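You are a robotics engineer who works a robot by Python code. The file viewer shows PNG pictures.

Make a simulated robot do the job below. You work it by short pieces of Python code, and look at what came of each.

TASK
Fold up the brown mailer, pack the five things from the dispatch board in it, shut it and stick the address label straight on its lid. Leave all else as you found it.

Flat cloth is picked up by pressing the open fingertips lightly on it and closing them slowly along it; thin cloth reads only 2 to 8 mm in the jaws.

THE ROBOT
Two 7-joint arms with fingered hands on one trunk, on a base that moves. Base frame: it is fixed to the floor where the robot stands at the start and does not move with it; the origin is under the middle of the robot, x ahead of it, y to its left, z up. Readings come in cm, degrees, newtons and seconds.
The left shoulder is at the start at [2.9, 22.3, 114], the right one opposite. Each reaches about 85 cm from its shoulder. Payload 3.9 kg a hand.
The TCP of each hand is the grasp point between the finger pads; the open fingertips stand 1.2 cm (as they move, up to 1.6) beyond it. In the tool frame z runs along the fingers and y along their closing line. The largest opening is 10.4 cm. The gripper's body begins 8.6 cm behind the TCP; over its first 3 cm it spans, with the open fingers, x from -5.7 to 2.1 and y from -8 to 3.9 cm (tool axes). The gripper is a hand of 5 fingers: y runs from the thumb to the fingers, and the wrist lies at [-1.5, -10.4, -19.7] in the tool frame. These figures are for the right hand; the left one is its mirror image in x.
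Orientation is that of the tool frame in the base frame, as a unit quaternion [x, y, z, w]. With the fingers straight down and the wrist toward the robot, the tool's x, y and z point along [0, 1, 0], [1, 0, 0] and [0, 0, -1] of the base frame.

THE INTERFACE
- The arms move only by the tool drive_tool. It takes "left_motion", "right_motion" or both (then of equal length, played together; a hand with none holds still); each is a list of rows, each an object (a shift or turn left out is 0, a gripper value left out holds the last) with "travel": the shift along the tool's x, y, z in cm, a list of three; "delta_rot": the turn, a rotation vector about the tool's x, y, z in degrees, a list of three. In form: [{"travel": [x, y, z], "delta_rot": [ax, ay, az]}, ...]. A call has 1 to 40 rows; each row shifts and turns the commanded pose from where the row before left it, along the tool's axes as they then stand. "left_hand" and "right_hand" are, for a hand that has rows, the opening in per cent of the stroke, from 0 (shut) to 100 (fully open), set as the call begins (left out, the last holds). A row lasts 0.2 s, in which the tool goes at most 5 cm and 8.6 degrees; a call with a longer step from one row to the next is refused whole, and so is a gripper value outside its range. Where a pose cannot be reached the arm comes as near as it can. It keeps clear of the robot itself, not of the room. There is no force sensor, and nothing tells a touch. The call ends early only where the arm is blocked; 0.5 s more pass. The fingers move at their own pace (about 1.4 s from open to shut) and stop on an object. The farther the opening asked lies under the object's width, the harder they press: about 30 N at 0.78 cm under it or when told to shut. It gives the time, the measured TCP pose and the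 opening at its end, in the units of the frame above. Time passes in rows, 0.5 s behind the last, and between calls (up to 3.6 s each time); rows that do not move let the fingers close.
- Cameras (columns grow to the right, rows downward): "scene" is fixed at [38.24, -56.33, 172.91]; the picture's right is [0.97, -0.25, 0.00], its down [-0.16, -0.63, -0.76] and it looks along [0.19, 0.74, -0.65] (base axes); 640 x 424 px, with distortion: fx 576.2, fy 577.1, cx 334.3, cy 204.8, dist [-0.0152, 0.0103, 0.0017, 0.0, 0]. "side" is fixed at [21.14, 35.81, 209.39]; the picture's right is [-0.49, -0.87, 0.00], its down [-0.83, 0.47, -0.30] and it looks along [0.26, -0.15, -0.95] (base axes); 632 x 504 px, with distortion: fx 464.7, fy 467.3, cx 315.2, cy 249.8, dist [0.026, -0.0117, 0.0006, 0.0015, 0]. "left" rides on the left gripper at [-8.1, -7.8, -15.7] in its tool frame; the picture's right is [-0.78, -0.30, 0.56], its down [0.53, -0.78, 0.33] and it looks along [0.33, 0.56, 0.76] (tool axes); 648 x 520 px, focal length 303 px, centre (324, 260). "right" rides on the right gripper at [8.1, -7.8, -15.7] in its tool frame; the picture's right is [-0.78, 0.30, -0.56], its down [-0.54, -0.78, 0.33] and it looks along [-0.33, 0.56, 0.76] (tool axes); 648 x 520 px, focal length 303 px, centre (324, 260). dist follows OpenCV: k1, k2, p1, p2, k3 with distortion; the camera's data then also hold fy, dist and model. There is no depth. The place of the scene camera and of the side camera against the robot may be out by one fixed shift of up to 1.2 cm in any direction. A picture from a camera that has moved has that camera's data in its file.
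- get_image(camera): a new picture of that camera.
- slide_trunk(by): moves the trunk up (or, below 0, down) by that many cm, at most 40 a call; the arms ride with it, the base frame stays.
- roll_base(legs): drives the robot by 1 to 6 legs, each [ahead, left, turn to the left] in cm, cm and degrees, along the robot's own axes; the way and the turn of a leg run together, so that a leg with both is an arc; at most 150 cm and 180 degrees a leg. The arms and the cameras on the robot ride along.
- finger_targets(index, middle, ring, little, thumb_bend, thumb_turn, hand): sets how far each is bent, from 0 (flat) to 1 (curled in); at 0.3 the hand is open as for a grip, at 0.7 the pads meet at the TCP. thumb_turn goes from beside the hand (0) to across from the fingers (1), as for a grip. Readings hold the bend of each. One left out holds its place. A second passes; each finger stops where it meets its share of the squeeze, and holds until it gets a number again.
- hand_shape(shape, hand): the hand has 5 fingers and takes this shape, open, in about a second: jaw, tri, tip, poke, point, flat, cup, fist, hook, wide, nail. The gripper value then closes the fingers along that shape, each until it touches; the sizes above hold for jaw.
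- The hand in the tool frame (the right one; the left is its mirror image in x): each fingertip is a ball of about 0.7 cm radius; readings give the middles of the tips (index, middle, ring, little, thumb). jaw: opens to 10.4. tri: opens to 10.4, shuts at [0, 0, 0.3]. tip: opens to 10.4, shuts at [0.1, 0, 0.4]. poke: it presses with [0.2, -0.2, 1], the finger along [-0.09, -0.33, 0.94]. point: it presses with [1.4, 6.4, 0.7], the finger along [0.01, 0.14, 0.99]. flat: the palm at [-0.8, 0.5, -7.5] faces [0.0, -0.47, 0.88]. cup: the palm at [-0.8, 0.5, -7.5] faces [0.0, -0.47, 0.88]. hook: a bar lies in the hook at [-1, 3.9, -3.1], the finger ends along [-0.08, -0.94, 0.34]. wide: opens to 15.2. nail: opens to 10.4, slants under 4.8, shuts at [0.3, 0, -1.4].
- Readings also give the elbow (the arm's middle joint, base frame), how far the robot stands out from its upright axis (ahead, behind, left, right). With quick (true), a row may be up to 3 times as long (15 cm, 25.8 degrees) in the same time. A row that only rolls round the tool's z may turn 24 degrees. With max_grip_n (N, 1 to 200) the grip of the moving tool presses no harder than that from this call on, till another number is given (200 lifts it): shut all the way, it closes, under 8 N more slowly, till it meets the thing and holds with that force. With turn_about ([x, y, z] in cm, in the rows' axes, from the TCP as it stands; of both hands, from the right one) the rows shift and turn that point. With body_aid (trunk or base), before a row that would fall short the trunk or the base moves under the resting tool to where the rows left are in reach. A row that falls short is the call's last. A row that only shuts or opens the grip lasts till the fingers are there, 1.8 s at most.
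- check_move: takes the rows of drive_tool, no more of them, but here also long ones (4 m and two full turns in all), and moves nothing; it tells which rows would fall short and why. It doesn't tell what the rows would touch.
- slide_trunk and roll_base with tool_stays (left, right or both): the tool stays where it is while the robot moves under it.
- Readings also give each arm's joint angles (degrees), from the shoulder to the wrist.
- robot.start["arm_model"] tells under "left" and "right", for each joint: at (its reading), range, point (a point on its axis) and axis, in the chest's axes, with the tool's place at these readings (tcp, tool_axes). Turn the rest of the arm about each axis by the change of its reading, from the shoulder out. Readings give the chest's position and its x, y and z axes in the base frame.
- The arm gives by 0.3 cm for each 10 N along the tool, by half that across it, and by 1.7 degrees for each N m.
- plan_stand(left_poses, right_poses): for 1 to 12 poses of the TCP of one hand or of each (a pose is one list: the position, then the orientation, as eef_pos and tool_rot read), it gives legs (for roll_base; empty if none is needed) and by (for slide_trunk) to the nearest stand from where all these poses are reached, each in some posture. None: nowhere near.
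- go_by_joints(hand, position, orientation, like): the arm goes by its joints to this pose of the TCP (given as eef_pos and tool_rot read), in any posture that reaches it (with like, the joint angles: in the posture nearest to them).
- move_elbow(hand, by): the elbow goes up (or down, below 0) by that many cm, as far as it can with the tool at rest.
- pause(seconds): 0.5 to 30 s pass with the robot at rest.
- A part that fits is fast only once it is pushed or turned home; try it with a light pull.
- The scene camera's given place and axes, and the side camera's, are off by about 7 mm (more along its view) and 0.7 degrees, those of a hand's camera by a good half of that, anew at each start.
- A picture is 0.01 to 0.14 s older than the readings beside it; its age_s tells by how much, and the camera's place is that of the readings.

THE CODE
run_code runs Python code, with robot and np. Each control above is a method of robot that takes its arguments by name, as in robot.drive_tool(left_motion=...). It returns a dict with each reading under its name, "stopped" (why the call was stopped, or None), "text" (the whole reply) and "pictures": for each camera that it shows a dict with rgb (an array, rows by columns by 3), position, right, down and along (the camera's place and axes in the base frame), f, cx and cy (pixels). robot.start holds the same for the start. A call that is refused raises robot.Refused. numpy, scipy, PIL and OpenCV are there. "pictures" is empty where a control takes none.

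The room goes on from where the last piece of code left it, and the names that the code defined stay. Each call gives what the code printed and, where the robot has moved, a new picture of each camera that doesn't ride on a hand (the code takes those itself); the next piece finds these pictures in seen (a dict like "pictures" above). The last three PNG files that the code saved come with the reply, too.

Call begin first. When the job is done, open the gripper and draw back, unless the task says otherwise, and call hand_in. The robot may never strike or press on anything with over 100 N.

Request:
begin()

```text
The code runs in /workdir/runs/start0.
clock: 0.0
left_eef_pos: [40.44, 45.28, 116.64]
left_tool_rot: [0.707, 0.707, 0.0, 0.001]
left_width: 10.37
left_shape: jaw
left_bend: [0.3, 0.3, 0.3, 0.3, 0.3, 0.97]
left_fingertips: [[-0.55, 5.79, 0.33], [1.1, 5.89, 0.47], [2.79, 6.01, 0.0], [4.23, 5.66, -1.84], [0.02, -5.93, 0.21]]
left_joint angles: [7.4, 102.9, 27.5, 101.9, 99.3, -81.4, 17.8]
left_elbow: [4.05, 53.81, 122.37]
right_eef_pos: [39.01, -33.03, 120.09]
right_tool_rot: [0.709, 0.706, 0.0, 0.0]
right_width: 10.37
right_shape: jaw
right_bend: [0.3, 0.3, 0.3, 0.3, 0.3, 0.97]
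right_fingertips: [[0.59, 5.89, 0.25], [-1.14, 5.9, 0.44], [-2.8, 5.92, 0.01], [-4.31, 5.72, -1.87], [0.0, -5.91, 0.24]]
right_joint angles: [122.4, 70.7, -70.2, 112.3, -88.0, 102.0, -138.5]
right_elbow: [13.67, -52.55, 120.61]
trunk travel left (down, up): [-25.7, 13.5]
robot x, y, heading: [-0.31, 0.16, 0.1]
stands out: [48.0, 39.1, 60.8, 59.7]
chest position: [-1.15, -0.0, 114.18]
chest axes: [[0.9978, 0.0, -0.0663], [0.0, 1.0, -0.0004], [0.0663, 0.0004, 0.9978]]
at 0 s; pictures: scene, side
```

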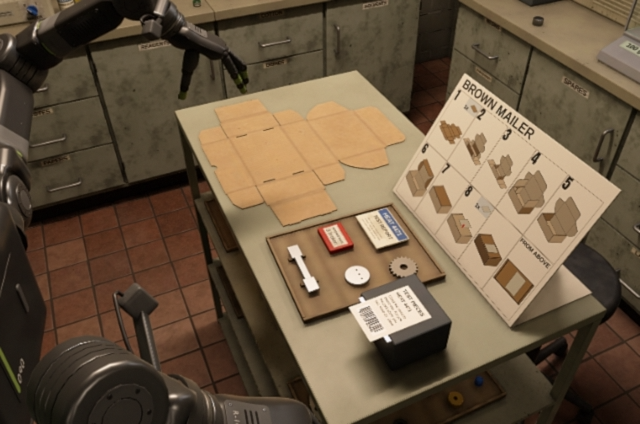

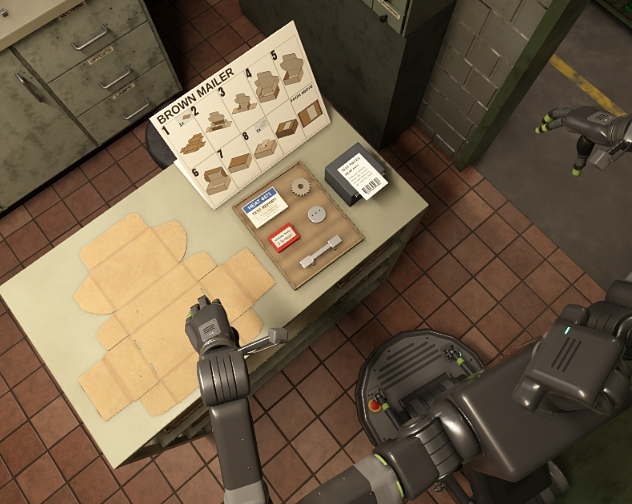

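```python
import numpy as np, cv2, json
from PIL import Image
st=robot.start
print(st.keys())
for k,v in st.items():
    if k not in('pictures','text'): print(k, v)
def save(img,name,s=1,crop=None):
    if crop: img=img[crop[1]:crop[3],crop[0]:crop[2]]
    if s!=1: img=cv2.resize(img,None,fx=s,fy=s,interpolation=cv2.INTER_CUBIC)
    Image.fromarray(img).save(name)
P=st['pictures']
for k,v in P.items(): print(k,{a:b for a,b in v.items() if a!='rgb'})
save(P['scene']['rgb'],'a.png',4,(380,60,630,340))
save(P['side']['rgb'],'b.png',5,(140,10,340,220))
save(P['side']['rgb'],'c.png',4,(50,190,300,440))
```

```text
dict_keys(['stopped', 'text', 'clock', 'left_eef_pos', 'left_tool_rot', 'left_width', 'left_shape', 'left_bend', 'left_fingertips', 'left_joint angles', 'left_elbow', 'right_eef_pos', 'right_tool_rot', 'right_width', 'right_shape', 'right_bend', 'right_fingertips', 'right_joint angles', 'right_elbow', 'trunk travel left (down, up)', 'robot x, y, heading', 'stands out', 'chest position', 'chest axes', 'pictures', 'arm_model'])
stopped None
clock 0.0
left_eef_pos [40.44, 45.28, 116.64]
left_tool_rot [0.707, 0.707, 0.0, 0.001]
left_width 10.37
left_shape jaw
left_bend [0.3, 0.3, 0.3, 0.3, 0.3, 0.97]
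left_fingertips [[-0.55, 5.79, 0.33], [1.1, 5.89, 0.47], [2.79, 6.01, 0.0], [4.23, 5.66, -1.84], [0.02, -5.93, 0.21]]
left_joint angles [7.4, 102.9, 27.5, 101.9, 99.3, -81.4, 17.8]
left_elbow [4.05, 53.81, 122.37]
right_eef_pos [39.01, -33.03, 120.09]
right_tool_rot [0.709, 0.706, 0.0, 0.0]
right_width 10.37
right_shape jaw
right_bend [0.3, 0.3, 0.3, 0.3, 0.3, 0.97]
right_fingertips [[0.59, 5.89, 0.25], [-1.14, 5.9, 0.44], [-2.8, 5.92, 0.01], [-4.31, 5.72, -1.87], [0.0, -5.91, 0.24]]
right_joint angles [122.4, 70.7, -70.2, 112.3, -88.0, 102.0, -138.5]
right_elbow [13.67, -52.55, 120.61]
trunk travel left (down, up) [-25.7, 13.5]
robot x, y, heading [-0.31, 0.16, 0.1]
stands out [48.0, 39.1, 60.8, 59.7]
chest position [-1.15, -0.0, 114.18]
chest axes [[0.9978, 0.0, -0.0663], [0.0, 1.0, -0.0004], [0.0663, 0.0004, 0.9978]]
arm_model {'left': {'at': [7.36, 102.93, 27.53, 101.92, 99.26, -81.43, 17.85], 'range': [[-66.0, 170.0], [-23.0, 147.0], [-147.0, 147.0], [2.0, 144.0], [-164.0, 164.0], [-115.0, 115.0], [-172.0, 172.0]], 'point': [[4.01, 15.31, 0.07], [4.01, 22.26, 0.07], [3.73, 31.84, 2.26], [4.72, 53.98, 8.47], [12.84, 52.92, 14.0], [29.49, 46.69, 24.33], [33.09, 46.7, 20.17]], 'axis': [[0.0, -1.0, -0.0004], [0.9918, 0.0, 0.128], [0.0287, -0.9746, -0.2223], [0.5691, 0.1988, -0.7979], [-0.81, 0.3027, -0.5023], [-0.2314, -0.952, -0.2005], [-0.6535, -0.0006, 0.7569]], 'slides': [False, False, False, False, False, False, False], 'tcp': [41.23, 45.2, 5.34], 'tool_axes': [[-0.0006, 1.0, 0.0002], [0.9978, 0.0006, 0.0664], [0.0664, 0.0003, -0.9978]]}, 'right': {'at': [122.37, 70.68, -70.2, 112.32, -88.04, 101.98, -138.52], 'range': [[-66.0, 170.0], [-23.0, 147.0], [-147.0, 147.0], [2.0, 144.0], [-164.0, 164.0], [-115.0, 115.0], [-172.0, 172.0]], 'point': [[4.01, -15.4, 0.06], [4.01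, -22.35, 0.05], [6.76, -31.62, 1.79], [14.31, -52.64, 7.37], [19.32, -47.9, 14.44], [27.95, -34.61, 27.54], [31.55, -34.61, 23.38]], 'axis': [[0.0, -1.0, -0.0004], [0.5353, 0.0003, -0.8447], [0.2795, -0.9437, 0.1767], [-0.7737, -0.1123, 0.6236], [0.4199, 0.6462, 0.6373], [-0.5007, 0.7506, -0.4312], [0.6534, 0.001, -0.757]], 'slides': [False, False, False, False, False, False, False], 'tcp': [39.68, -33.09, 8.56], 'tool_axes': [[0.001, 1.0, 0.0021], [0.9978, -0.0011, 0.0662], [0.0662, 0.002, -0.9978]]}}
scene {'position': array([ 38.24, -56.33, 172.91]), 'right': array([ 0.9688, -0.2479,  0.    ]), 'down': array([-0.1609, -0.6288, -0.7607]), 'along': array([ 0.1886,  0.737 , -0.6491]), 'f': 576.2, 'cx': 334.3, 'cy': 204.8, 'fy': 577.1, 'dist': array([-0.0152,  0.0103,  0.0017,  0.    ,  0.    ]), 'model': 'radial', 'age_s': 0.077}
right {'position': array([ 31.33, -24.87, 135.72]), 'right': array([ 0.296 , -0.7772,  0.5552]), 'down': array([-0.7775, -0.5337, -0.3326]), 'along': array([ 0.5549, -0.3333, -0.7623]), 'f': 303.4, 'cx': 324.0, 'cy': 260.0, 'age_s': 0.026}
left {'position': array([ 32.54,  37.32, 132.4 ]), 'right': array([-0.2949, -0.7762, -0.5572]), 'down': array([-0.7761,  0.5348, -0.3341]), 'along': array([ 0.5573,  0.3339, -0.7602]), 'f': 303.4, 'cx': 324.0, 'cy': 260.0, 'age_s': 0.048}
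side {'position': array([ 21.14,  35.81, 209.39]), 'right': array([-0.4932, -0.8699,  0.    ]), 'down': array([-0.8294,  0.4702, -0.3015]), 'along': array([ 0.2623, -0.1487, -0.9535]), 'f': 464.7, 'cx': 315.2, 'cy': 249.8, 'fy': 467.3, 'dist': array([ 0.026 , -0.0117,  0.0006,  0.0015,  0.    ]), 'model': 'radial', 'age_s': 0.064}
at 0 s; pictures: a.png, b.png, c.png
```

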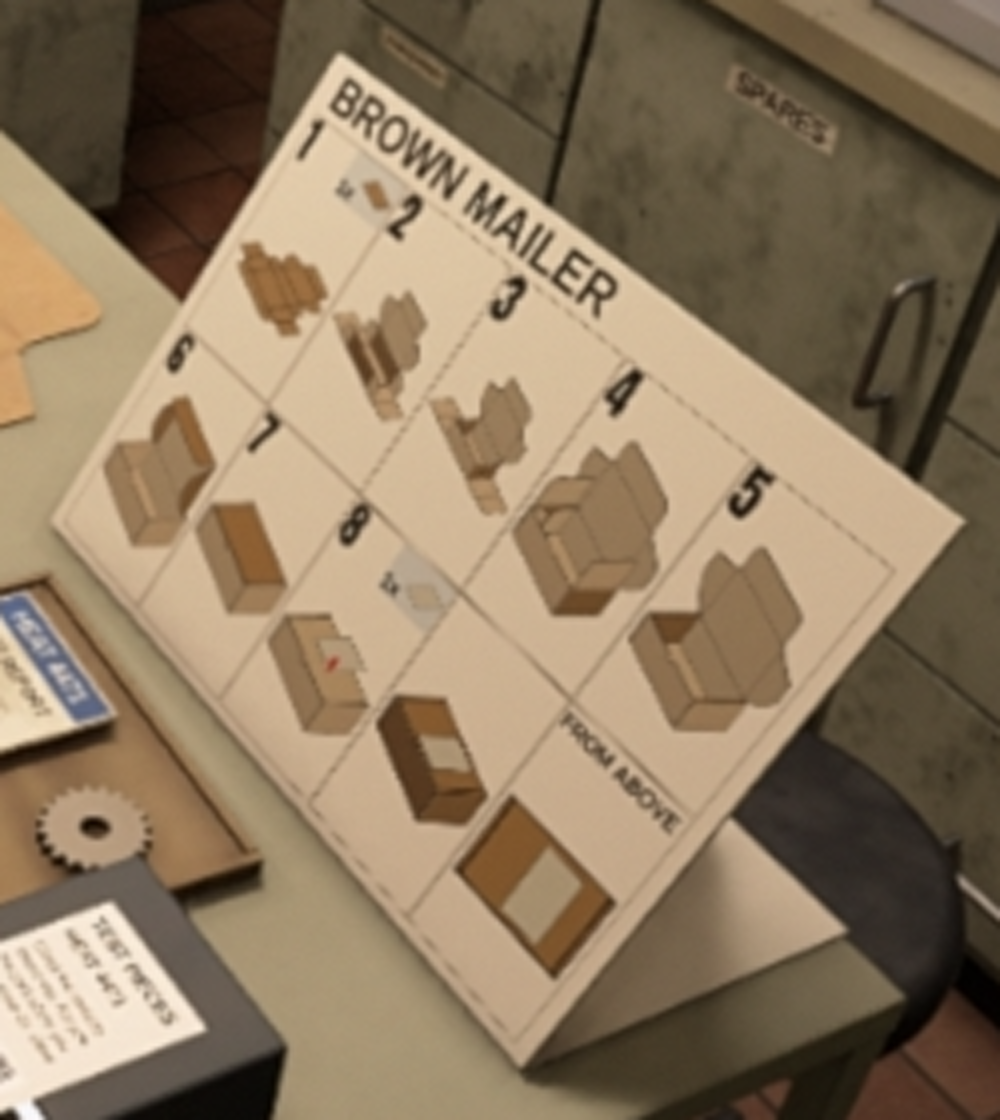

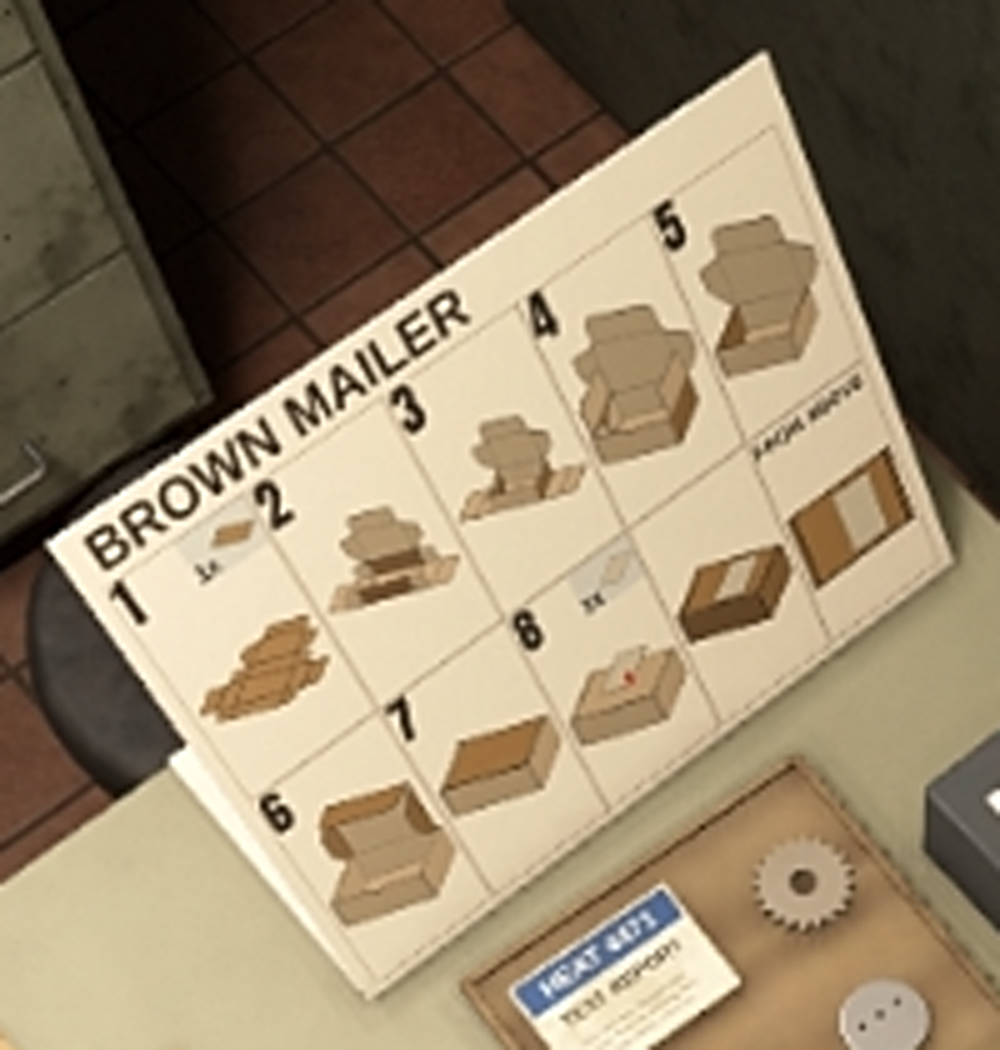

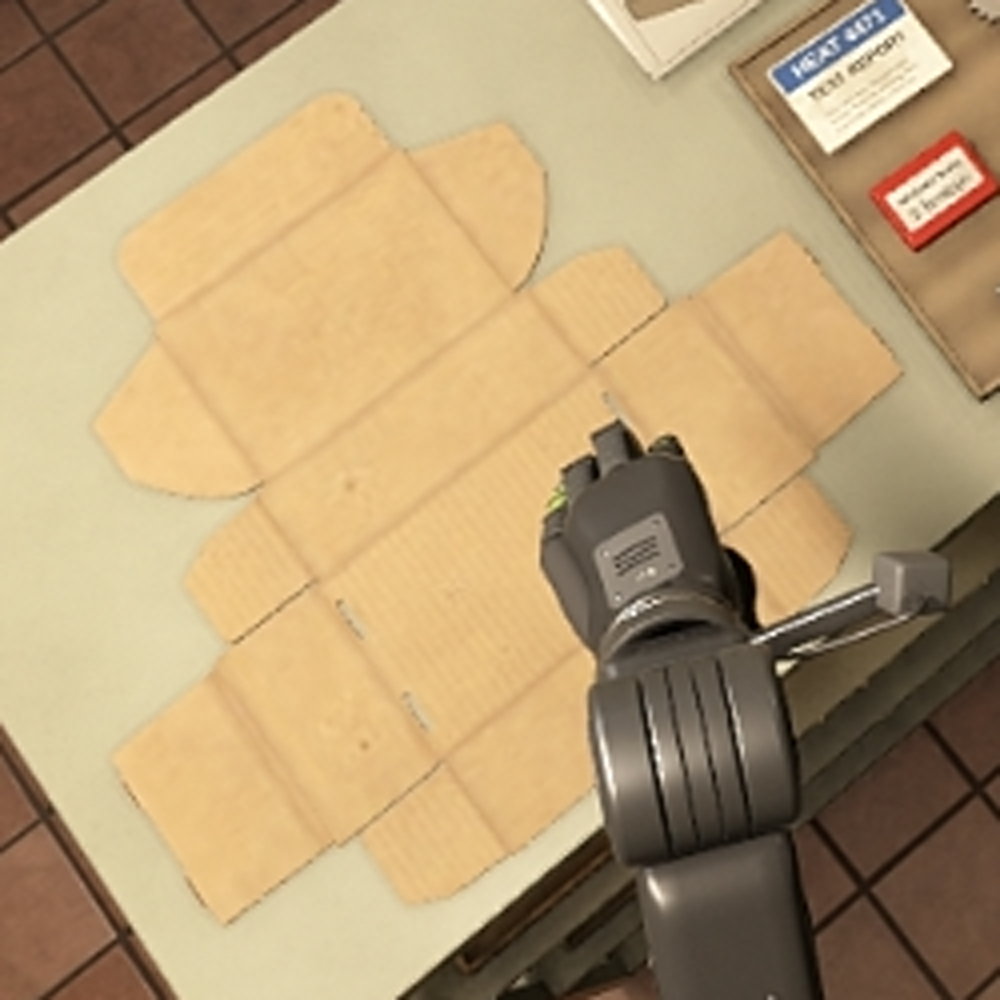

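```python
save(P['left']['rgb'],'a.png',2)
save(P['right']['rgb'],'b.png',2)
save(P['scene']['rgb'],'c.png',4,(180,70,480,380))
print(st['text'])
```

```text
clock: 0.0
left_eef_pos: [40.44, 45.28, 116.64]
left_tool_rot: [0.707, 0.707, 0.0, 0.001]
left_width: 10.37
left_shape: jaw
left_bend: [0.3, 0.3, 0.3, 0.3, 0.3, 0.97]
left_fingertips: [[-0.55, 5.79, 0.33], [1.1, 5.89, 0.47], [2.79, 6.01, 0.0], [4.23, 5.66, -1.84], [0.02, -5.93, 0.21]]
left_joint angles: [7.4, 102.9, 27.5, 101.9, 99.3, -81.4, 17.8]
left_elbow: [4.05, 53.81, 122.37]
right_eef_pos: [39.01, -33.03, 120.09]
right_tool_rot: [0.709, 0.706, 0.0, 0.0]
right_width: 10.37
right_shape: jaw
right_bend: [0.3, 0.3, 0.3, 0.3, 0.3, 0.97]
right_fingertips: [[0.59, 5.89, 0.25], [-1.14, 5.9, 0.44], [-2.8, 5.92, 0.01], [-4.31, 5.72, -1.87], [0.0, -5.91, 0.24]]
right_joint angles: [122.4, 70.7, -70.2, 112.3, -88.0, 102.0, -138.5]
right_elbow: [13.67, -52.55, 120.61]
trunk travel left (down, up): [-25.7, 13.5]
robot x, y, heading: [-0.31, 0.16, 0.1]
stands out: [48.0, 39.1, 60.8, 59.7]
chest position: [-1.15, -0.0, 114.18]
chest axes: [[0.9978, 0.0, -0.0663], [0.0, 1.0, -0.0004], [0.0663, 0.0004, 0.9978]]
at 0 s; pictures: a.png, b.png, c.png
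```

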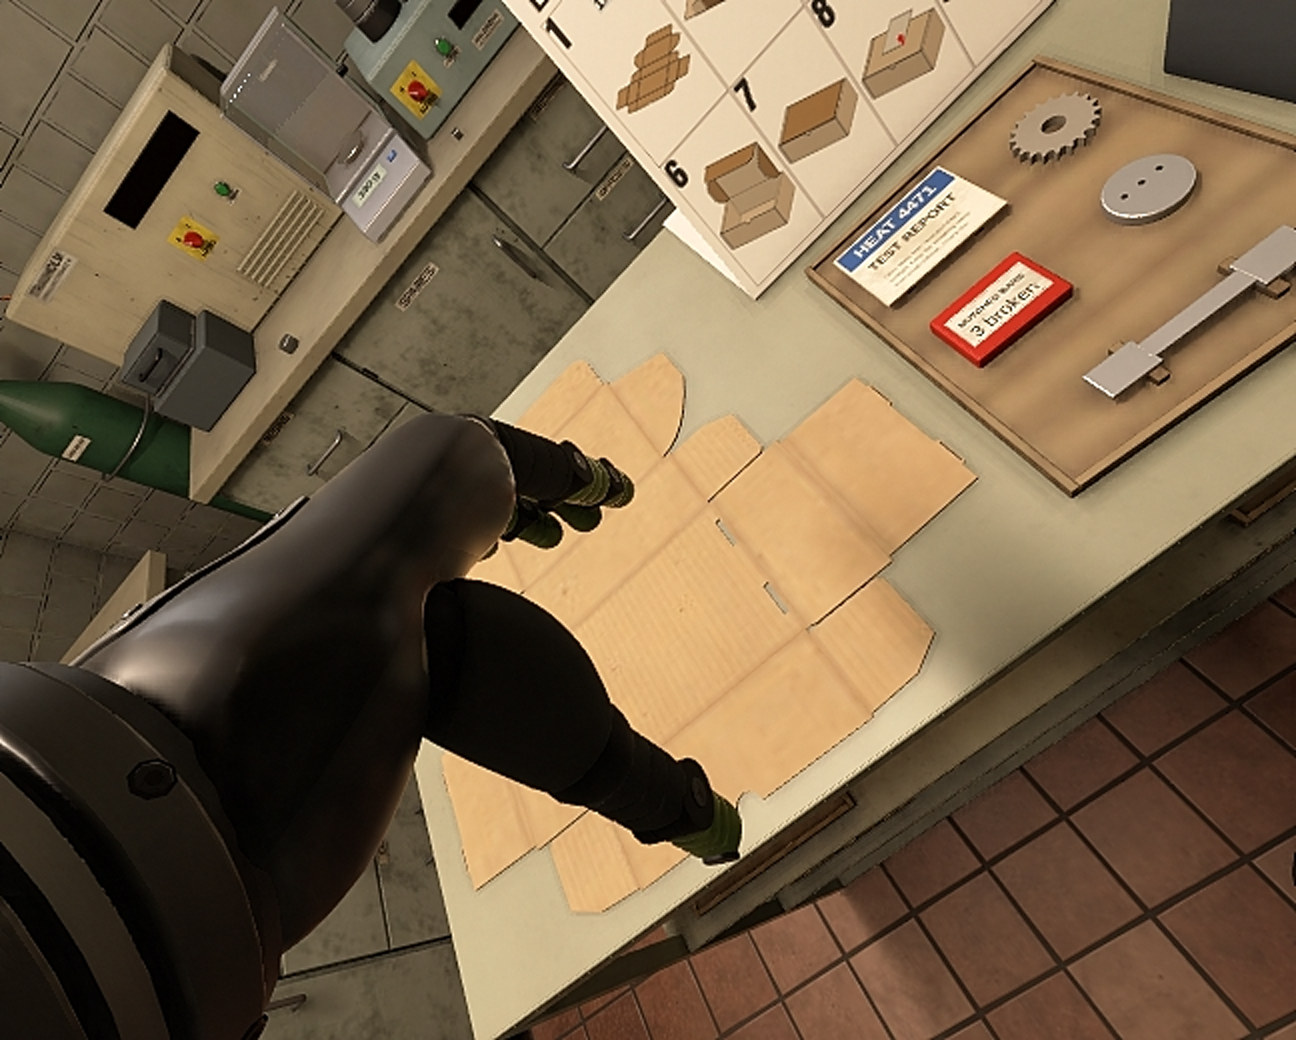

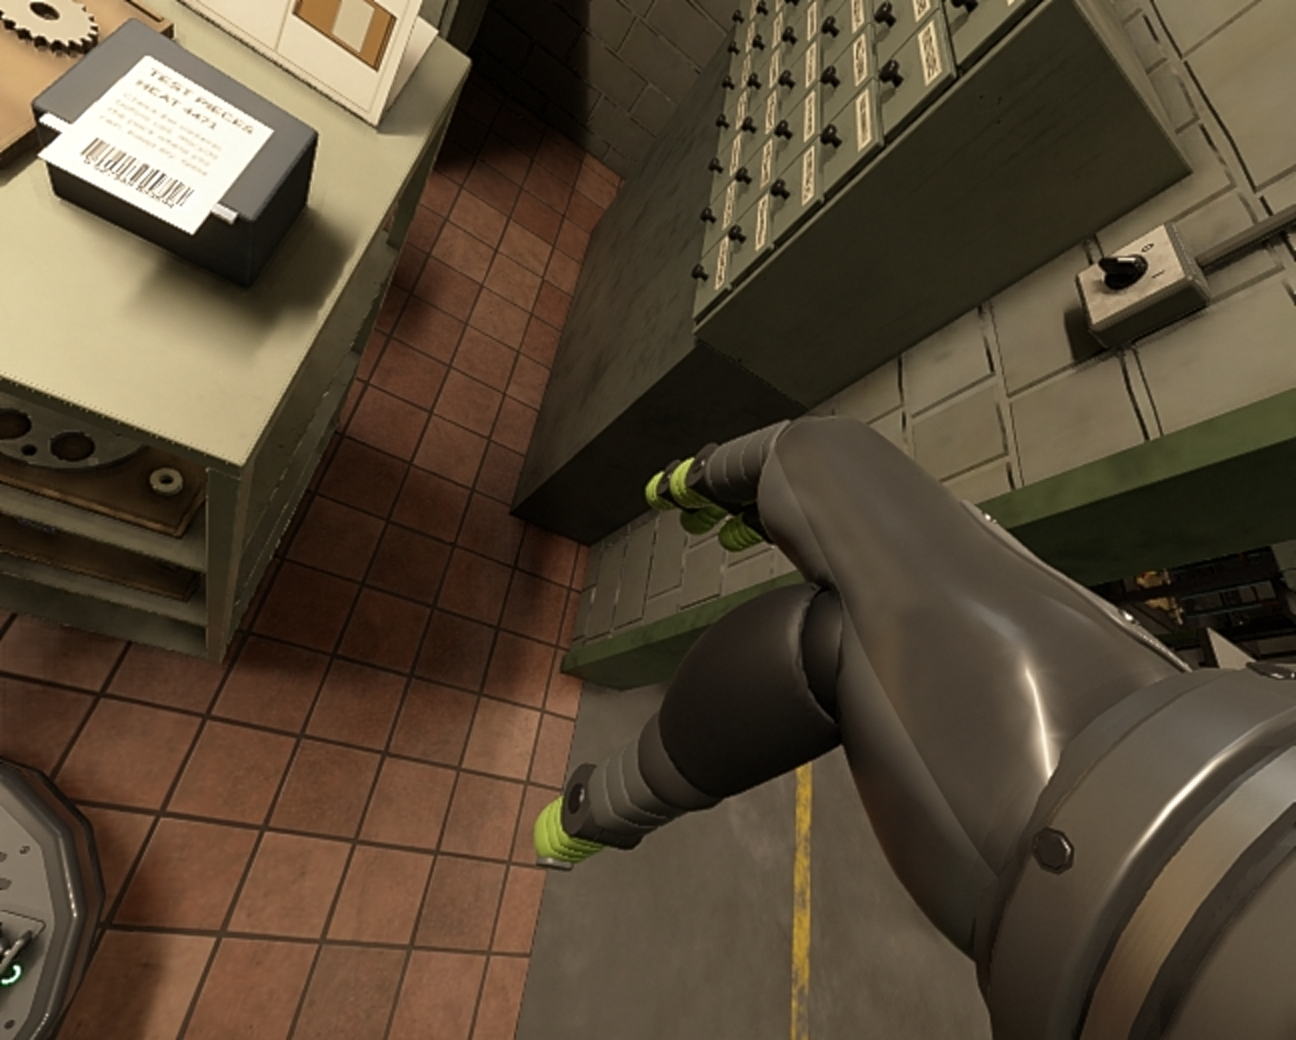

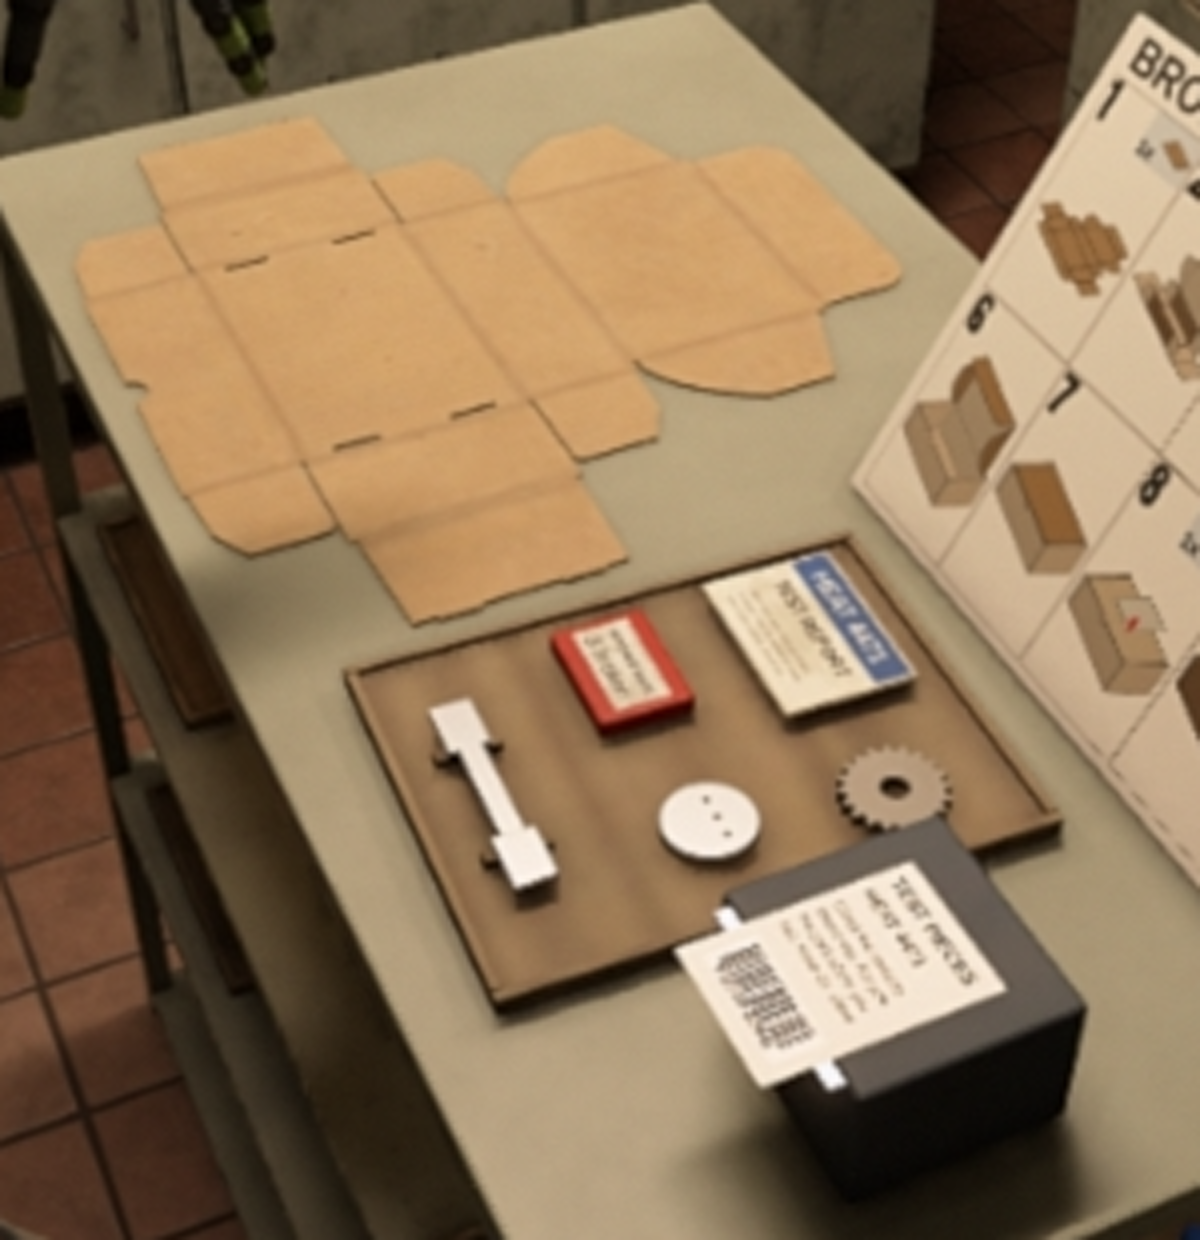

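```python
from scipy.spatial.transform import Rotation as Rot
def K(c):
    fy=c.get('fy',c['f']); return np.array([[c['f'],0,c['cx']],[0,fy,c['cy']],[0,0,1.]])
def Dist(c): return np.array(c.get('dist',np.zeros(5)),float)
def Rc(c): return np.array([c['right'],c['down'],c['along']],float)
def ray(c,u,v):
    p=cv2.undistortPoints(np.array([[[u,v]]],float),K(c),Dist(c))[0,0]
    d=Rc(c).T@np.array([p[0],p[1],1]); return np.array(c['position'],float), d/np.linalg.norm(d)
def proj(c,X):
    X=np.atleast_2d(np.array(X,float)); Y=(X-np.array(c['position']))@Rc(c).T
    x=Y[:,0]/Y[:,2]; y=Y[:,1]/Y[:,2]; k=Dist(c); r2=x*x+y*y
    rad=1+k[0]*r2+k[1]*r2**2+k[4]*r2**3
    xd=x*rad+2*k[2]*x*y+k[3]*(r2+2*x*x); yd=y*rad+k[2]*(r2+2*y*y)+2*k[3]*x*y
    Kk=K(c); return np.stack([Kk[0,0]*xd+Kk[0,2],Kk[1,1]*yd+Kk[1,2]],1)
def onz(c,u,v,z):
    o,d=ray(c,u,v); return o+d*(z-o[2])/d[2]
def tri(obs):
    A=np.zeros((3,3));b=np.zeros(3);rs=[]
    for c,u,v in obs:
        o,d=ray(c,u,v);M=np.eye(3)-np.outer(d,d);A+=M;b+=M@o;rs.append((o,M))
    X=np.linalg.solve(A,b); return X,[round(float(np.linalg.norm(M@(X-o))),2) for o,M in rs]
np.set_printoptions(precision=2,suppress=True,linewidth=150)
S,D,L,Rr=P['scene'],P['side'],P['left'],P['right']
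# corners
pts={'rightflap_near':[(S,180+415/4,70+624/4),(D,50+902/4,190+372/4),(L,977/2,480/2)],
'rightflap_far':[(S,180+629/4,70+560/4),(D,50+785/4,190+232/4),(L,858/2,378/2)],
'leftflap_near':[(S,180+138/4,70+158/4),(D,50+225/4,190+925/4),(L,478/2,888/2)],
'leftflap_far':[(S,180+312/4,70+118/4),(D,50+113/4,190+758/4)],
'base_rf':[(S,180+530/4,70+400/4),(D,50+592/4,190+364/4),(L,709/2,501/2)],
'board_nl':[(S,180+346/4,70+672/4),(D,50+982/4,190+395/4),(L,1073/2,490/2)],
}
for k,o in pts.items():
    print(k,tri(o), [tri([o[i],o[j]])[0] for i in range(len(o)) for j in range(i)])
```

```text
rightflap_near (array([50.25, 31.73, 91.82]), [0.32, 0.98, 0.83]) [array([50.15, 30.88, 92.76]), array([50.14, 32.47, 91.26]), array([52.73, 31.16, 84.96])]
rightflap_far (array([62.35, 33.88, 91.84]), [0.36, 0.91, 0.69]) [array([62.19, 33.16, 92.67]), array([62.23, 34.48, 91.42]), array([64.03, 33.73, 89.02])]
leftflap_near (array([40.75, 80.94, 92.44]), [0.44, 0.29, 0.25]) [array([40.65, 80.99, 92.52]), array([40.48, 79.35, 93.53]), array([41.07, 81.3 , 91.88])]
leftflap_far (array([52.74, 83.33, 92.53]), [0.39, 0.39]) [array([52.74, 83.33, 92.53])]
base_rf (array([60.24, 48.6 , 92.39]), [0.41, 0.88, 0.66]) [array([60.22, 47.95, 92.9 ]), array([60.12, 49.27, 91.84]), array([60.81, 48.77, 91.71])]
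board_nl (array([46.22, 28.11, 92.69]), [0.42, 1.05, 0.91]) [array([46.07, 27.19, 93.75]), array([46.1 , 28.9 , 92.13]), array([49.13, 26.74, 83.03])]
at 0 s; pictures: none, as the robot has not moved
```

```python
def ortho(c,z,x0,x1,y0,y1,s=12,grid=5,frame=None):
    # picture up = +x, picture left = +y ; frame=(origin xy, angle deg)
    H=int((x1-x0)*s);W=int((y1-y0)*s)
    xs=x1-(np.arange(H)+.5)/s; ys=y1-(np.arange(W)+.5)/s
    X,Y=np.meshgrid(xs,ys,indexing='ij')
    if frame is not None:
        o,a=frame;a=np.radians(a);X,Y=o[0]+np.cos(a)*X-np.sin(a)*Y,o[1]+np.sin(a)*X+np.cos(a)*Y
    uv=proj(c,np.stack([X.ravel(),Y.ravel(),np.full(X.size,z)],1)).astype(np.float32)
    im=cv2.remap(c['rgb'],uv[:,0].reshape(H,W),uv[:,1].reshape(H,W),cv2.INTER_CUBIC)
    im=np.ascontiguousarray(im)
    if grid:
        ov=im.copy()
        for x in np.arange(np.ceil(x0/grid)*grid,x1,grid):
            r=int((x1-x)*s);cv2.line(ov,(0,r),(W,r),(0,0,255),1);cv2.putText(im,'%g'%x,(0,r-2),0,.4,(0,0,255),1);cv2.putText(ov,'%g'%x,(0,r-2),0,.4,(0,0,255),1)
        for y in np.arange(np.ceil(y0/grid)*grid,y1,grid):
            r=int((y1-y)*s);cv2.line(ov,(r,0),(r,H),(0,0,255),1);cv2.putText(im,'%g'%y,(r+2,10),0,.4,(0,0,255),1);cv2.putText(ov,'%g'%y,(r+2,10),0,.4,(0,0,255),1)
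        im=cv2.addWeighted(im,.75,ov,.25,0)
    return im
save(ortho(D,92.3,30,100,-25,95,10),'a.png')
save(ortho(S,92.3,30,100,-25,95,10),'b.png')
save(ortho(L,92.3,30,100,-25,95,10),'c.png')
```

```text
at 0 s; pictures: a.png, b.png, c.png
```

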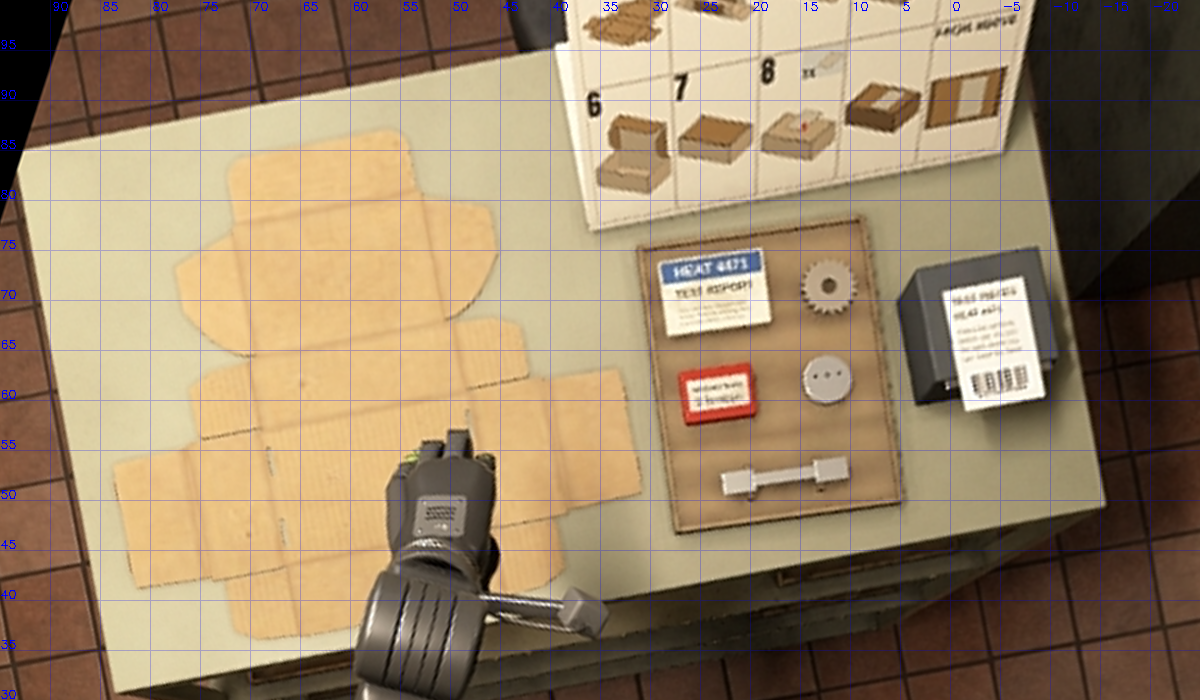

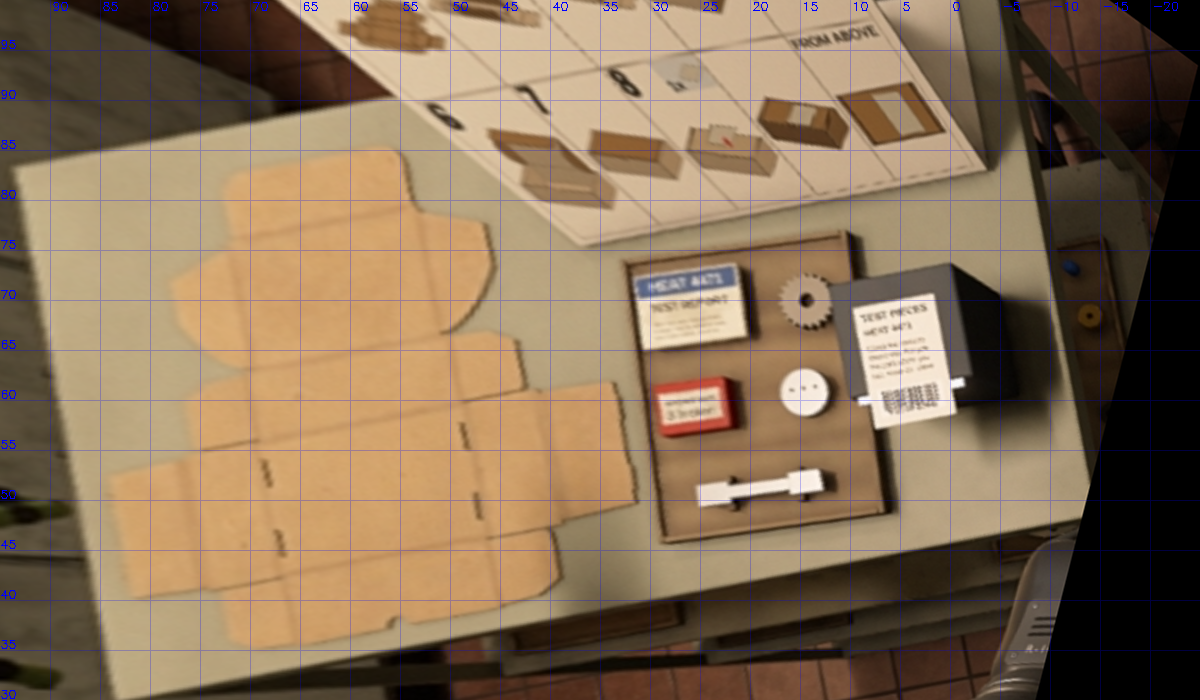

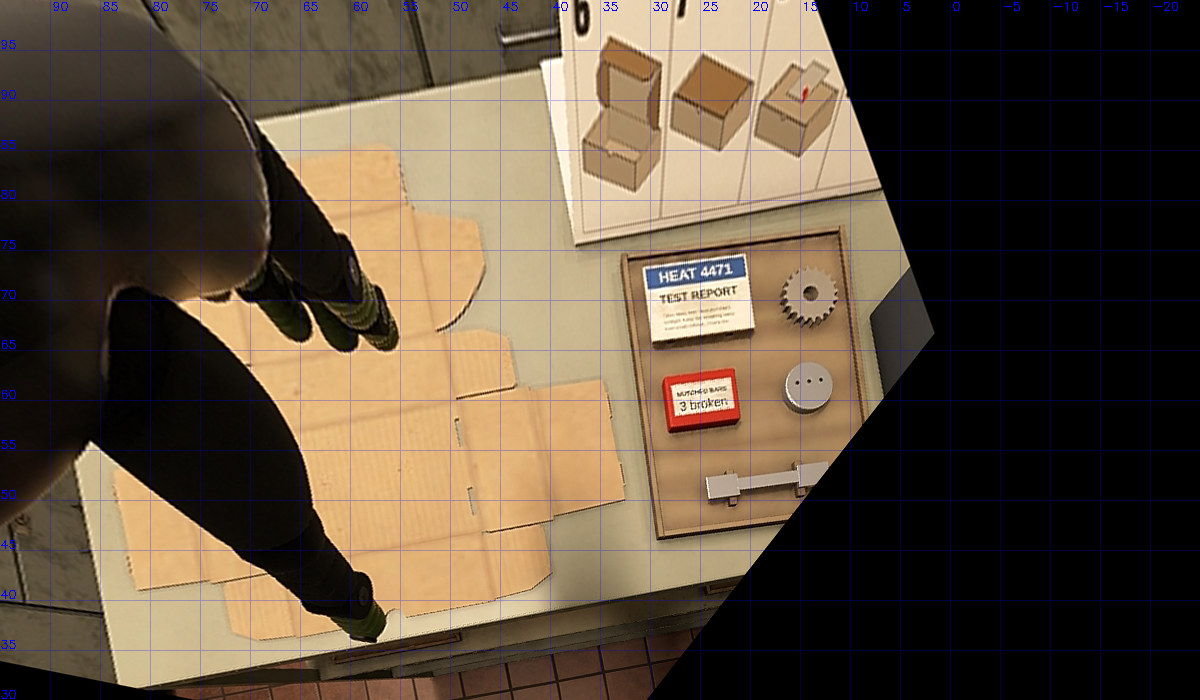

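```python
src = r'''
import numpy as np, cv2
from scipy.spatial.transform import Rotation as Rot, Slerp
from scipy.optimize import least_squares
TA=np.radians(10.6)
RT=np.array([[np.cos(TA),-np.sin(TA),0],[np.sin(TA),np.cos(TA),0],[0,0,1.]])   # table frame -> base frame
def T2B(p): return np.array(p,float)@RT.T
def B2T(p): return np.array(p,float)@RT
G={'last':robot.start,'log':[]}
def upd(r):
    if 'left_eef_pos' in r:
        G['last']=r
    if r.get('stopped'): print('STOPPED:',r['stopped'])
    return r
def pose(h):
    r=G['last']; return B2T(r[h+'_eef_pos']), RT.T@Rot.from_quat(r[h+'_tool_rot']).as_matrix()
def tips(h):
    p,R=pose(h); return p+np.array(G['last'][h+'_fingertips'])@R.T
def joints(h): return np.array(G['last'][h+'_joint angles'])
def rx(a): return Rot.from_euler('x',a,degrees=True).as_matrix()
def ry(a): return Rot.from_euler('y',a,degrees=True).as_matrix()
def rz(a): return Rot.from_euler('z',a,degrees=True).as_matrix()
R0=np.array([[0,1,0],[1,0,0],[0,0,-1.]]).T
def ori(yaw=0,pitch=0,roll=0):
    # table frame. yaw: left turn. pitch>0: fingers swing forward from straight down. roll>0: fingers swing to the left
    return rz(yaw)@ry(-pitch)@rx(roll)@R0
def quatB(R): return Rot.from_matrix(RT@R).as_quat()
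def rang(A,B): return np.degrees(Rot.from_matrix(A.T@B).magnitude())
def nsteps(p0,R0_,p1,R1,v,w): return max(1,int(np.ceil(max(np.linalg.norm(p1-p0)/v,rang(R0_,R1)/w)-1e-6)))
def interp(p0,Ra,p1,Rb,n):
    rv=Rot.from_matrix(Ra.T@Rb).as_rotvec()
    return [(p0+(p1-p0)*(i+1)/n,Ra@Rot.from_rotvec(rv*(i+1)/n).as_matrix()) for i in range(n)]
def rows_of(p,R,path):
    rows=[]
    for q,S in path:
        rows.append({'travel':[float(x) for x in R.T@(q-p)],'delta_rot':[float(x) for x in np.degrees(Rot.from_matrix(R.T@S).as_rotvec())]})
        p,R=q,S
    return rows
AM=robot.start['arm_model']
def chest():
    r=G['last']; return B2T(r['chest position']), RT.T@np.array(r['chest axes']).T
def fk(h,q,ch=None,full=False):
    m=AM[h]; Rr=np.eye(3); t=np.zeros(3); pts=[]; axs=[]
    for i in range(7):
        a=np.array(m['axis'][i]);a=a/np.linalg.norm(a);pt=np.array(m['point'][i])
        pts.append(Rr@pt+t); axs.append(Rr@a)
        Ri=Rot.from_rotvec(a*np.radians(q[i]-m['at'][i])).as_matrix()
        t=Rr@(pt-Ri@pt)+t; Rr=Rr@Ri
    p=Rr@np.array(m['tcp'])+t; R=Rr@np.array(m['tool_axes']).T
    cp,cR=ch if ch is not None else chest()
    if full: return cp+cR@p,cR@R,cp+np.array(pts)@cR.T,np.array(axs)@cR.T
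    return cp+cR@p,cR@R
def ik(h,p,R,q0,ch=None,it=60,marg=4):
    rg=np.array(AM[h]['range']);lo=rg[:,0]+marg;hi=rg[:,1]-marg
    q=np.clip(np.array(q0,float),lo,hi)
    for k in range(it):
        a,A,pts,axs=fk(h,q,ch,True)
        e=np.r_[p-a,20*Rot.from_matrix(R@A.T).as_rotvec()]
        if np.linalg.norm(e)<0.02: break
        J=np.r_[np.cross(axs,a-pts).T,20*axs.T]
        free=np.ones(7,bool)
        for _ in range(3):
            Jf=J*free
            dq=np.degrees(Jf.T@np.linalg.solve(Jf@Jf.T+2*np.eye(6),e))
            bad=((q<=lo+1e-6)&(dq<0))|((q>=hi-1e-6)&(dq>0))
            if not bad.any(): break
            free&=~bad
        mx=np.abs(dq).max()
        if mx>20: dq*=20/mx
        q=np.clip(q+dq,lo,hi)
    return q,float(np.linalg.norm(e))
def margin(h,q):
    rg=np.array(AM[h]['range']); return np.minimum(q-rg[:,0],rg[:,1]-q)
def iks(h,p,R,n=30,ch=None,seed=0):
    rs=np.random.RandomState(seed); rg=np.array(AM[h]['range']); out=[]
    for i in range(n):
        q,e=ik(h,p,R,rg[:,0]+(rg[:,1]-rg[:,0])*rs.rand(7),ch)
        if e<0.05: out.append(q)
    out.sort(key=lambda q:-margin(h,q).min()); return out
def status():
    r=G['last']
    for h in('left','right'):
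        p,R=pose(h); print(h,'p',p,'z',R[:,2],'y',R[:,1],'w',r[h+'_width'],'q',joints(h),'elb',B2T(r[h+'_elbow']))
    print('chest',chest()[0],'robot',B2T(list(r['robot x, y, heading'][:2])+[0])[:2],r['robot x, y, heading'][2],'trunk',r['trunk travel left (down, up)'],'t',r['clock'])
def cam(name):
    r=robot.get_image(camera=name); c=dict(r['pictures'][name]); c['name']=name
    if 'left_eef_pos' in r: G['last']=r
    return c
'''
open('lib1.py','w').write(src); exec(src)
for h in('left','right'): print(fk(h,joints(h)),pose(h))
status()
for z in(10,20,30):
    print(z,[onz(D,u,v,z)[:2] for u,v in[(420,329),(375,352),(358,400),(470,345)]])
r=robot.get_image(camera='side'); print(r.keys()); print(r['text'])
```

```text
(array([ 47.97,  37.01, 116.76]), array([[ 0.18,  0.98,  0.  ],
       [ 0.98, -0.18, -0.  ],
       [-0.  ,  0.  , -1.  ]])) (array([ 48.08,  37.07, 116.64]), array([[ 0.18,  0.98,  0.  ],
       [ 0.98, -0.18, -0.  ],
       [-0.  ,  0.  , -1.  ]]))
(array([ 32.24, -39.71, 120.12]), array([[ 0.19,  0.98,  0.  ],
       [ 0.98, -0.19,  0.  ],
       [ 0.  , -0.  , -1.  ]])) (array([ 32.27, -39.64, 120.09]), array([[ 0.19,  0.98,  0.  ],
       [ 0.98, -0.19,  0.  ],
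       [ 0.  ,  0.  , -1.  ]]))
left p [ 48.08  37.07 116.64] z [ 0. -0. -1.] y [ 0.98 -0.18  0.  ] w 10.37 q [  7.4 102.9  27.5 101.9  99.3 -81.4  17.8] elb [ 13.88  52.15 122.37]
right p [ 32.27 -39.64 120.09] z [ 0.  0. -1.] y [ 0.98 -0.19  0.  ] w 10.37 q [ 122.4   70.7  -70.2  112.3  -88.   102.  -138.5] elb [  3.77 -54.17 120.61]
chest [ -1.13   0.21 114.18] robot [-0.28  0.21] 0.1 trunk [-25.7, 13.5] t 0.0
10 [array([ 23.39, -16.75]), array([24.68,  4.96]), array([11.93, 21.03]), array([  7.55, -31.32])]
20 [array([ 23.27, -14.11]), array([24.5,  6.5]), array([12.39, 21.78]), array([  8.23, -27.95])]
30 [array([ 23.16, -11.48]), array([24.32,  8.05]), array([12.85, 22.52]), array([  8.91, -24.59])]
dict_keys(['stopped', 'text', 'taken', 'pictures'])
taken
at 0 s; pictures: none, as the robot has not moved
```

```python
src = r'''
CMD={}
def sync(h=None):
    for k in ([h] if h else ['left','right']): CMD[k]=pose(k)
def play(paths,grip=None,verbose=True,**kw):
    # paths: dict hand-> list of (p,R) in the table frame
    n=max(len(v) for v in paths.values()); r=None
    paths={h:list(v)+[v[-1]]*(n-len(v)) for h,v in paths.items()}
    for s in range(0,n,40):
        a=dict(kw)
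        for h,v in paths.items():
            a[h+'_motion']=rows_of(*CMD[h],v[s:s+40])
            if grip and h in grip and s==0: a[h+'_hand']=float(grip[h])
        r=upd(robot.drive_tool(**a))
        for h,v in paths.items(): CMD[h]=v[s:s+40][-1]
        if r['stopped']:
            print(r['text'][:600])
            for h in paths: sync(h)
            break
    if verbose:
        for h in paths:
            p,R=pose(h); print(h,'at',p,'err',p-paths[h][-1][0],'rot %.1f'%rang(R,paths[h][-1][1]),'w',r[h+'_width'],'marg %.0f'%margin(h,joints(h)).min())
    return r
def mk(h,wps,v=3,w=7,start=None):
    p,R=start if start is not None else CMD[h]; path=[]
    for wp in wps:
        q=p if wp[0] is None else np.array(wp[0],float); S=R if len(wp)<2 or wp[1] is None else wp[1]
        vv=wp[2] if len(wp)>2 else v
        path+=interp(p,R,q,S,nsteps(p,R,q,S,vv,w)); p,R=q,S
    return path
def go(h,p=None,R=None,v=3,w=7,grip=None,**kw):
    return play({h:mk(h,[(p,R)],v,w)},None if grip is None else {h:grip},**kw)
def via(h,wps,v=3,w=7,grip=None,**kw):
    return play({h:mk(h,wps,v,w)},None if grip is None else {h:grip},**kw)
def rel(h,d,**kw): return go(h,CMD[h][0]+np.array(d,float),None,**kw)
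def both(Lw,Rw,v=3,w=7,grip=None,**kw):
    st_={'left':CMD['left'],'right':CMD['right']}; paths={'left':[],'right':[]}
    for a,b in zip(Lw,Rw):
        tg={}
        for h,wp in(('left',a),('right',b)):
            tg[h]=(st_[h][0] if wp[0] is None else np.array(wp[0],float), st_[h][1] if len(wp)<2 or wp[1] is None else wp[1])
        n=max(nsteps(*st_[h],*tg[h],v,w) for h in tg)
        for h in tg: paths[h]+=interp(*st_[h],*tg[h],n); st_[h]=tg[h]
    return play(paths,grip,**kw)
def chk(paths):
    a={h+'_motion':rows_of(*CMD[h],v) for h,v in paths.items()}
    r=robot.check_move(**a); print(r['text']); return r
def chkw(h,wps): return chk({h:mk(h,wps,1000,1000)})
def gj(h,p,R,like=None):
    a=dict(hand=h,position=[float(x) for x in T2B(p)],orientation=[float(x) for x in quatB(R)])
    if like is not None: a['like']=[float(x) for x in like]
    r=upd(robot.go_by_joints(**a)); sync(h); print(h,'at',pose(h)[0],'rot %.1f'%rang(pose(h)[1],R),'q',joints(h)); return r
def grip(h,pc,n=1,**kw):
    return play({h:[CMD[h]]*n},{h:pc},**kw)
def shape(h,s): return upd(robot.hand_shape(shape=s,hand=h))
def fing(h,**kw): return upd(robot.finger_targets(hand=h,**kw))
def camT(c):
    d=dict(c)
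    for k in('position','right','down','along'): d[k]=B2T(c[k])
    return d
def look(c,pos,target,f=900,W=1000,H=800):
    # re-render a picture as an upright view toward target (same frame as c)
    a=np.array(target,float)-c['position'];a/=np.linalg.norm(a);r=np.cross(a,[0,0,1.]);r/=np.linalg.norm(r);d=np.cross(a,r)
    U,V=np.meshgrid((np.arange(W)-W/2)/f,(np.arange(H)-H/2)/f)
    X=c['position']+a+U.reshape(-1,1)*r+V.reshape(-1,1)*d
    uv=proj(c,X).astype(np.float32)
    im=cv2.remap(c['rgb'],uv[:,0].reshape(H,W),uv[:,1].reshape(H,W),cv2.INTER_CUBIC)
    return dict(rgb=im,position=c['position'],right=r,down=d,along=a,f=f,cx=W/2,cy=H/2)
'''
open('lib2.py','w').write(src); exec(src)
sync()
chkw('right',[((52,-12,122),ori(15,15))])
r=go('right',(52,-12,122),ori(15,15))
print(r['text']); print(r['pictures'].keys())
c=camT(cam('right')); save(c['rgb'],'a.png',2)
save(look(c,None,(88,0,105),1100,1300,1000)['rgb'],'b.png')
```

```text
every row is in reach
right fingertips at the last pose, as now bent (base frame): [[58.1, 0.8, 123.3], [59.0, -0.7, 123.2], [59.6, -2.2, 123.6], [59.7, -3.9, 125.4], [48.2, -4.7, 120.3]]
right at [ 52.16 -11.71 122.02] err [0.16 0.29 0.02] rot 0.3 w 10.36 marg 36
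clock: 3.6
left_eef_pos: [40.48, 45.42, 116.65]
left_tool_rot: [0.707, 0.707, 0.0, 0.001]
left_width: 10.37
left_shape: jaw
left_bend: [0.3, 0.3, 0.3, 0.3, 0.3, 0.97]
left_fingertips: [[-0.55, 5.79, 0.33], [1.1, 5.89, 0.47], [2.79, 6.01, 0.0], [4.23, 5.66, -1.84], [0.02, -5.93, 0.21]]
left_joint angles: [7.4, 103.2, 27.7, 101.8, 99.5, -81.5, 17.9]
left_elbow: [4.05, 53.81, 122.37]
right_eef_pos: [53.42, -1.92, 122.02]
right_tool_rot: [0.528, 0.839, 0.111, 0.067]
right_width: 10.36
right_shape: jaw
right_bend: [0.3, 0.3, 0.3, 0.3, 0.3, 0.97]
right_fingertips: [[0.59, 5.89, 0.25], [-1.14, 5.9, 0.44], [-2.8, 5.92, 0.01], [-4.31, 5.72, -1.87], [0.0, -5.91, 0.24]]
right_joint angles: [116.1, 27.7, -74.4, 92.6, -103.5, 75.6, -136.3]
right_elbow: [30.64, -35.74, 125.47]
right joints allow a turn about the tool's z of: [120.0, -20.0]
trunk travel left (down, up): [-25.7, 13.5]
robot x, y, heading: [-0.31, 0.16, 0.1]
stands out: [60.9, 39.1, 61.0, 42.9]
chest position: [-0.78, 0.13, 114.04]
chest axes: [[0.9976, -0.0001, -0.0685], [0.0, 1.0, -0.0016], [0.0685, 0.0016, 0.9976]]
dict_keys([])
at 4 s; pictures: scene, side, a.png, b.png
```

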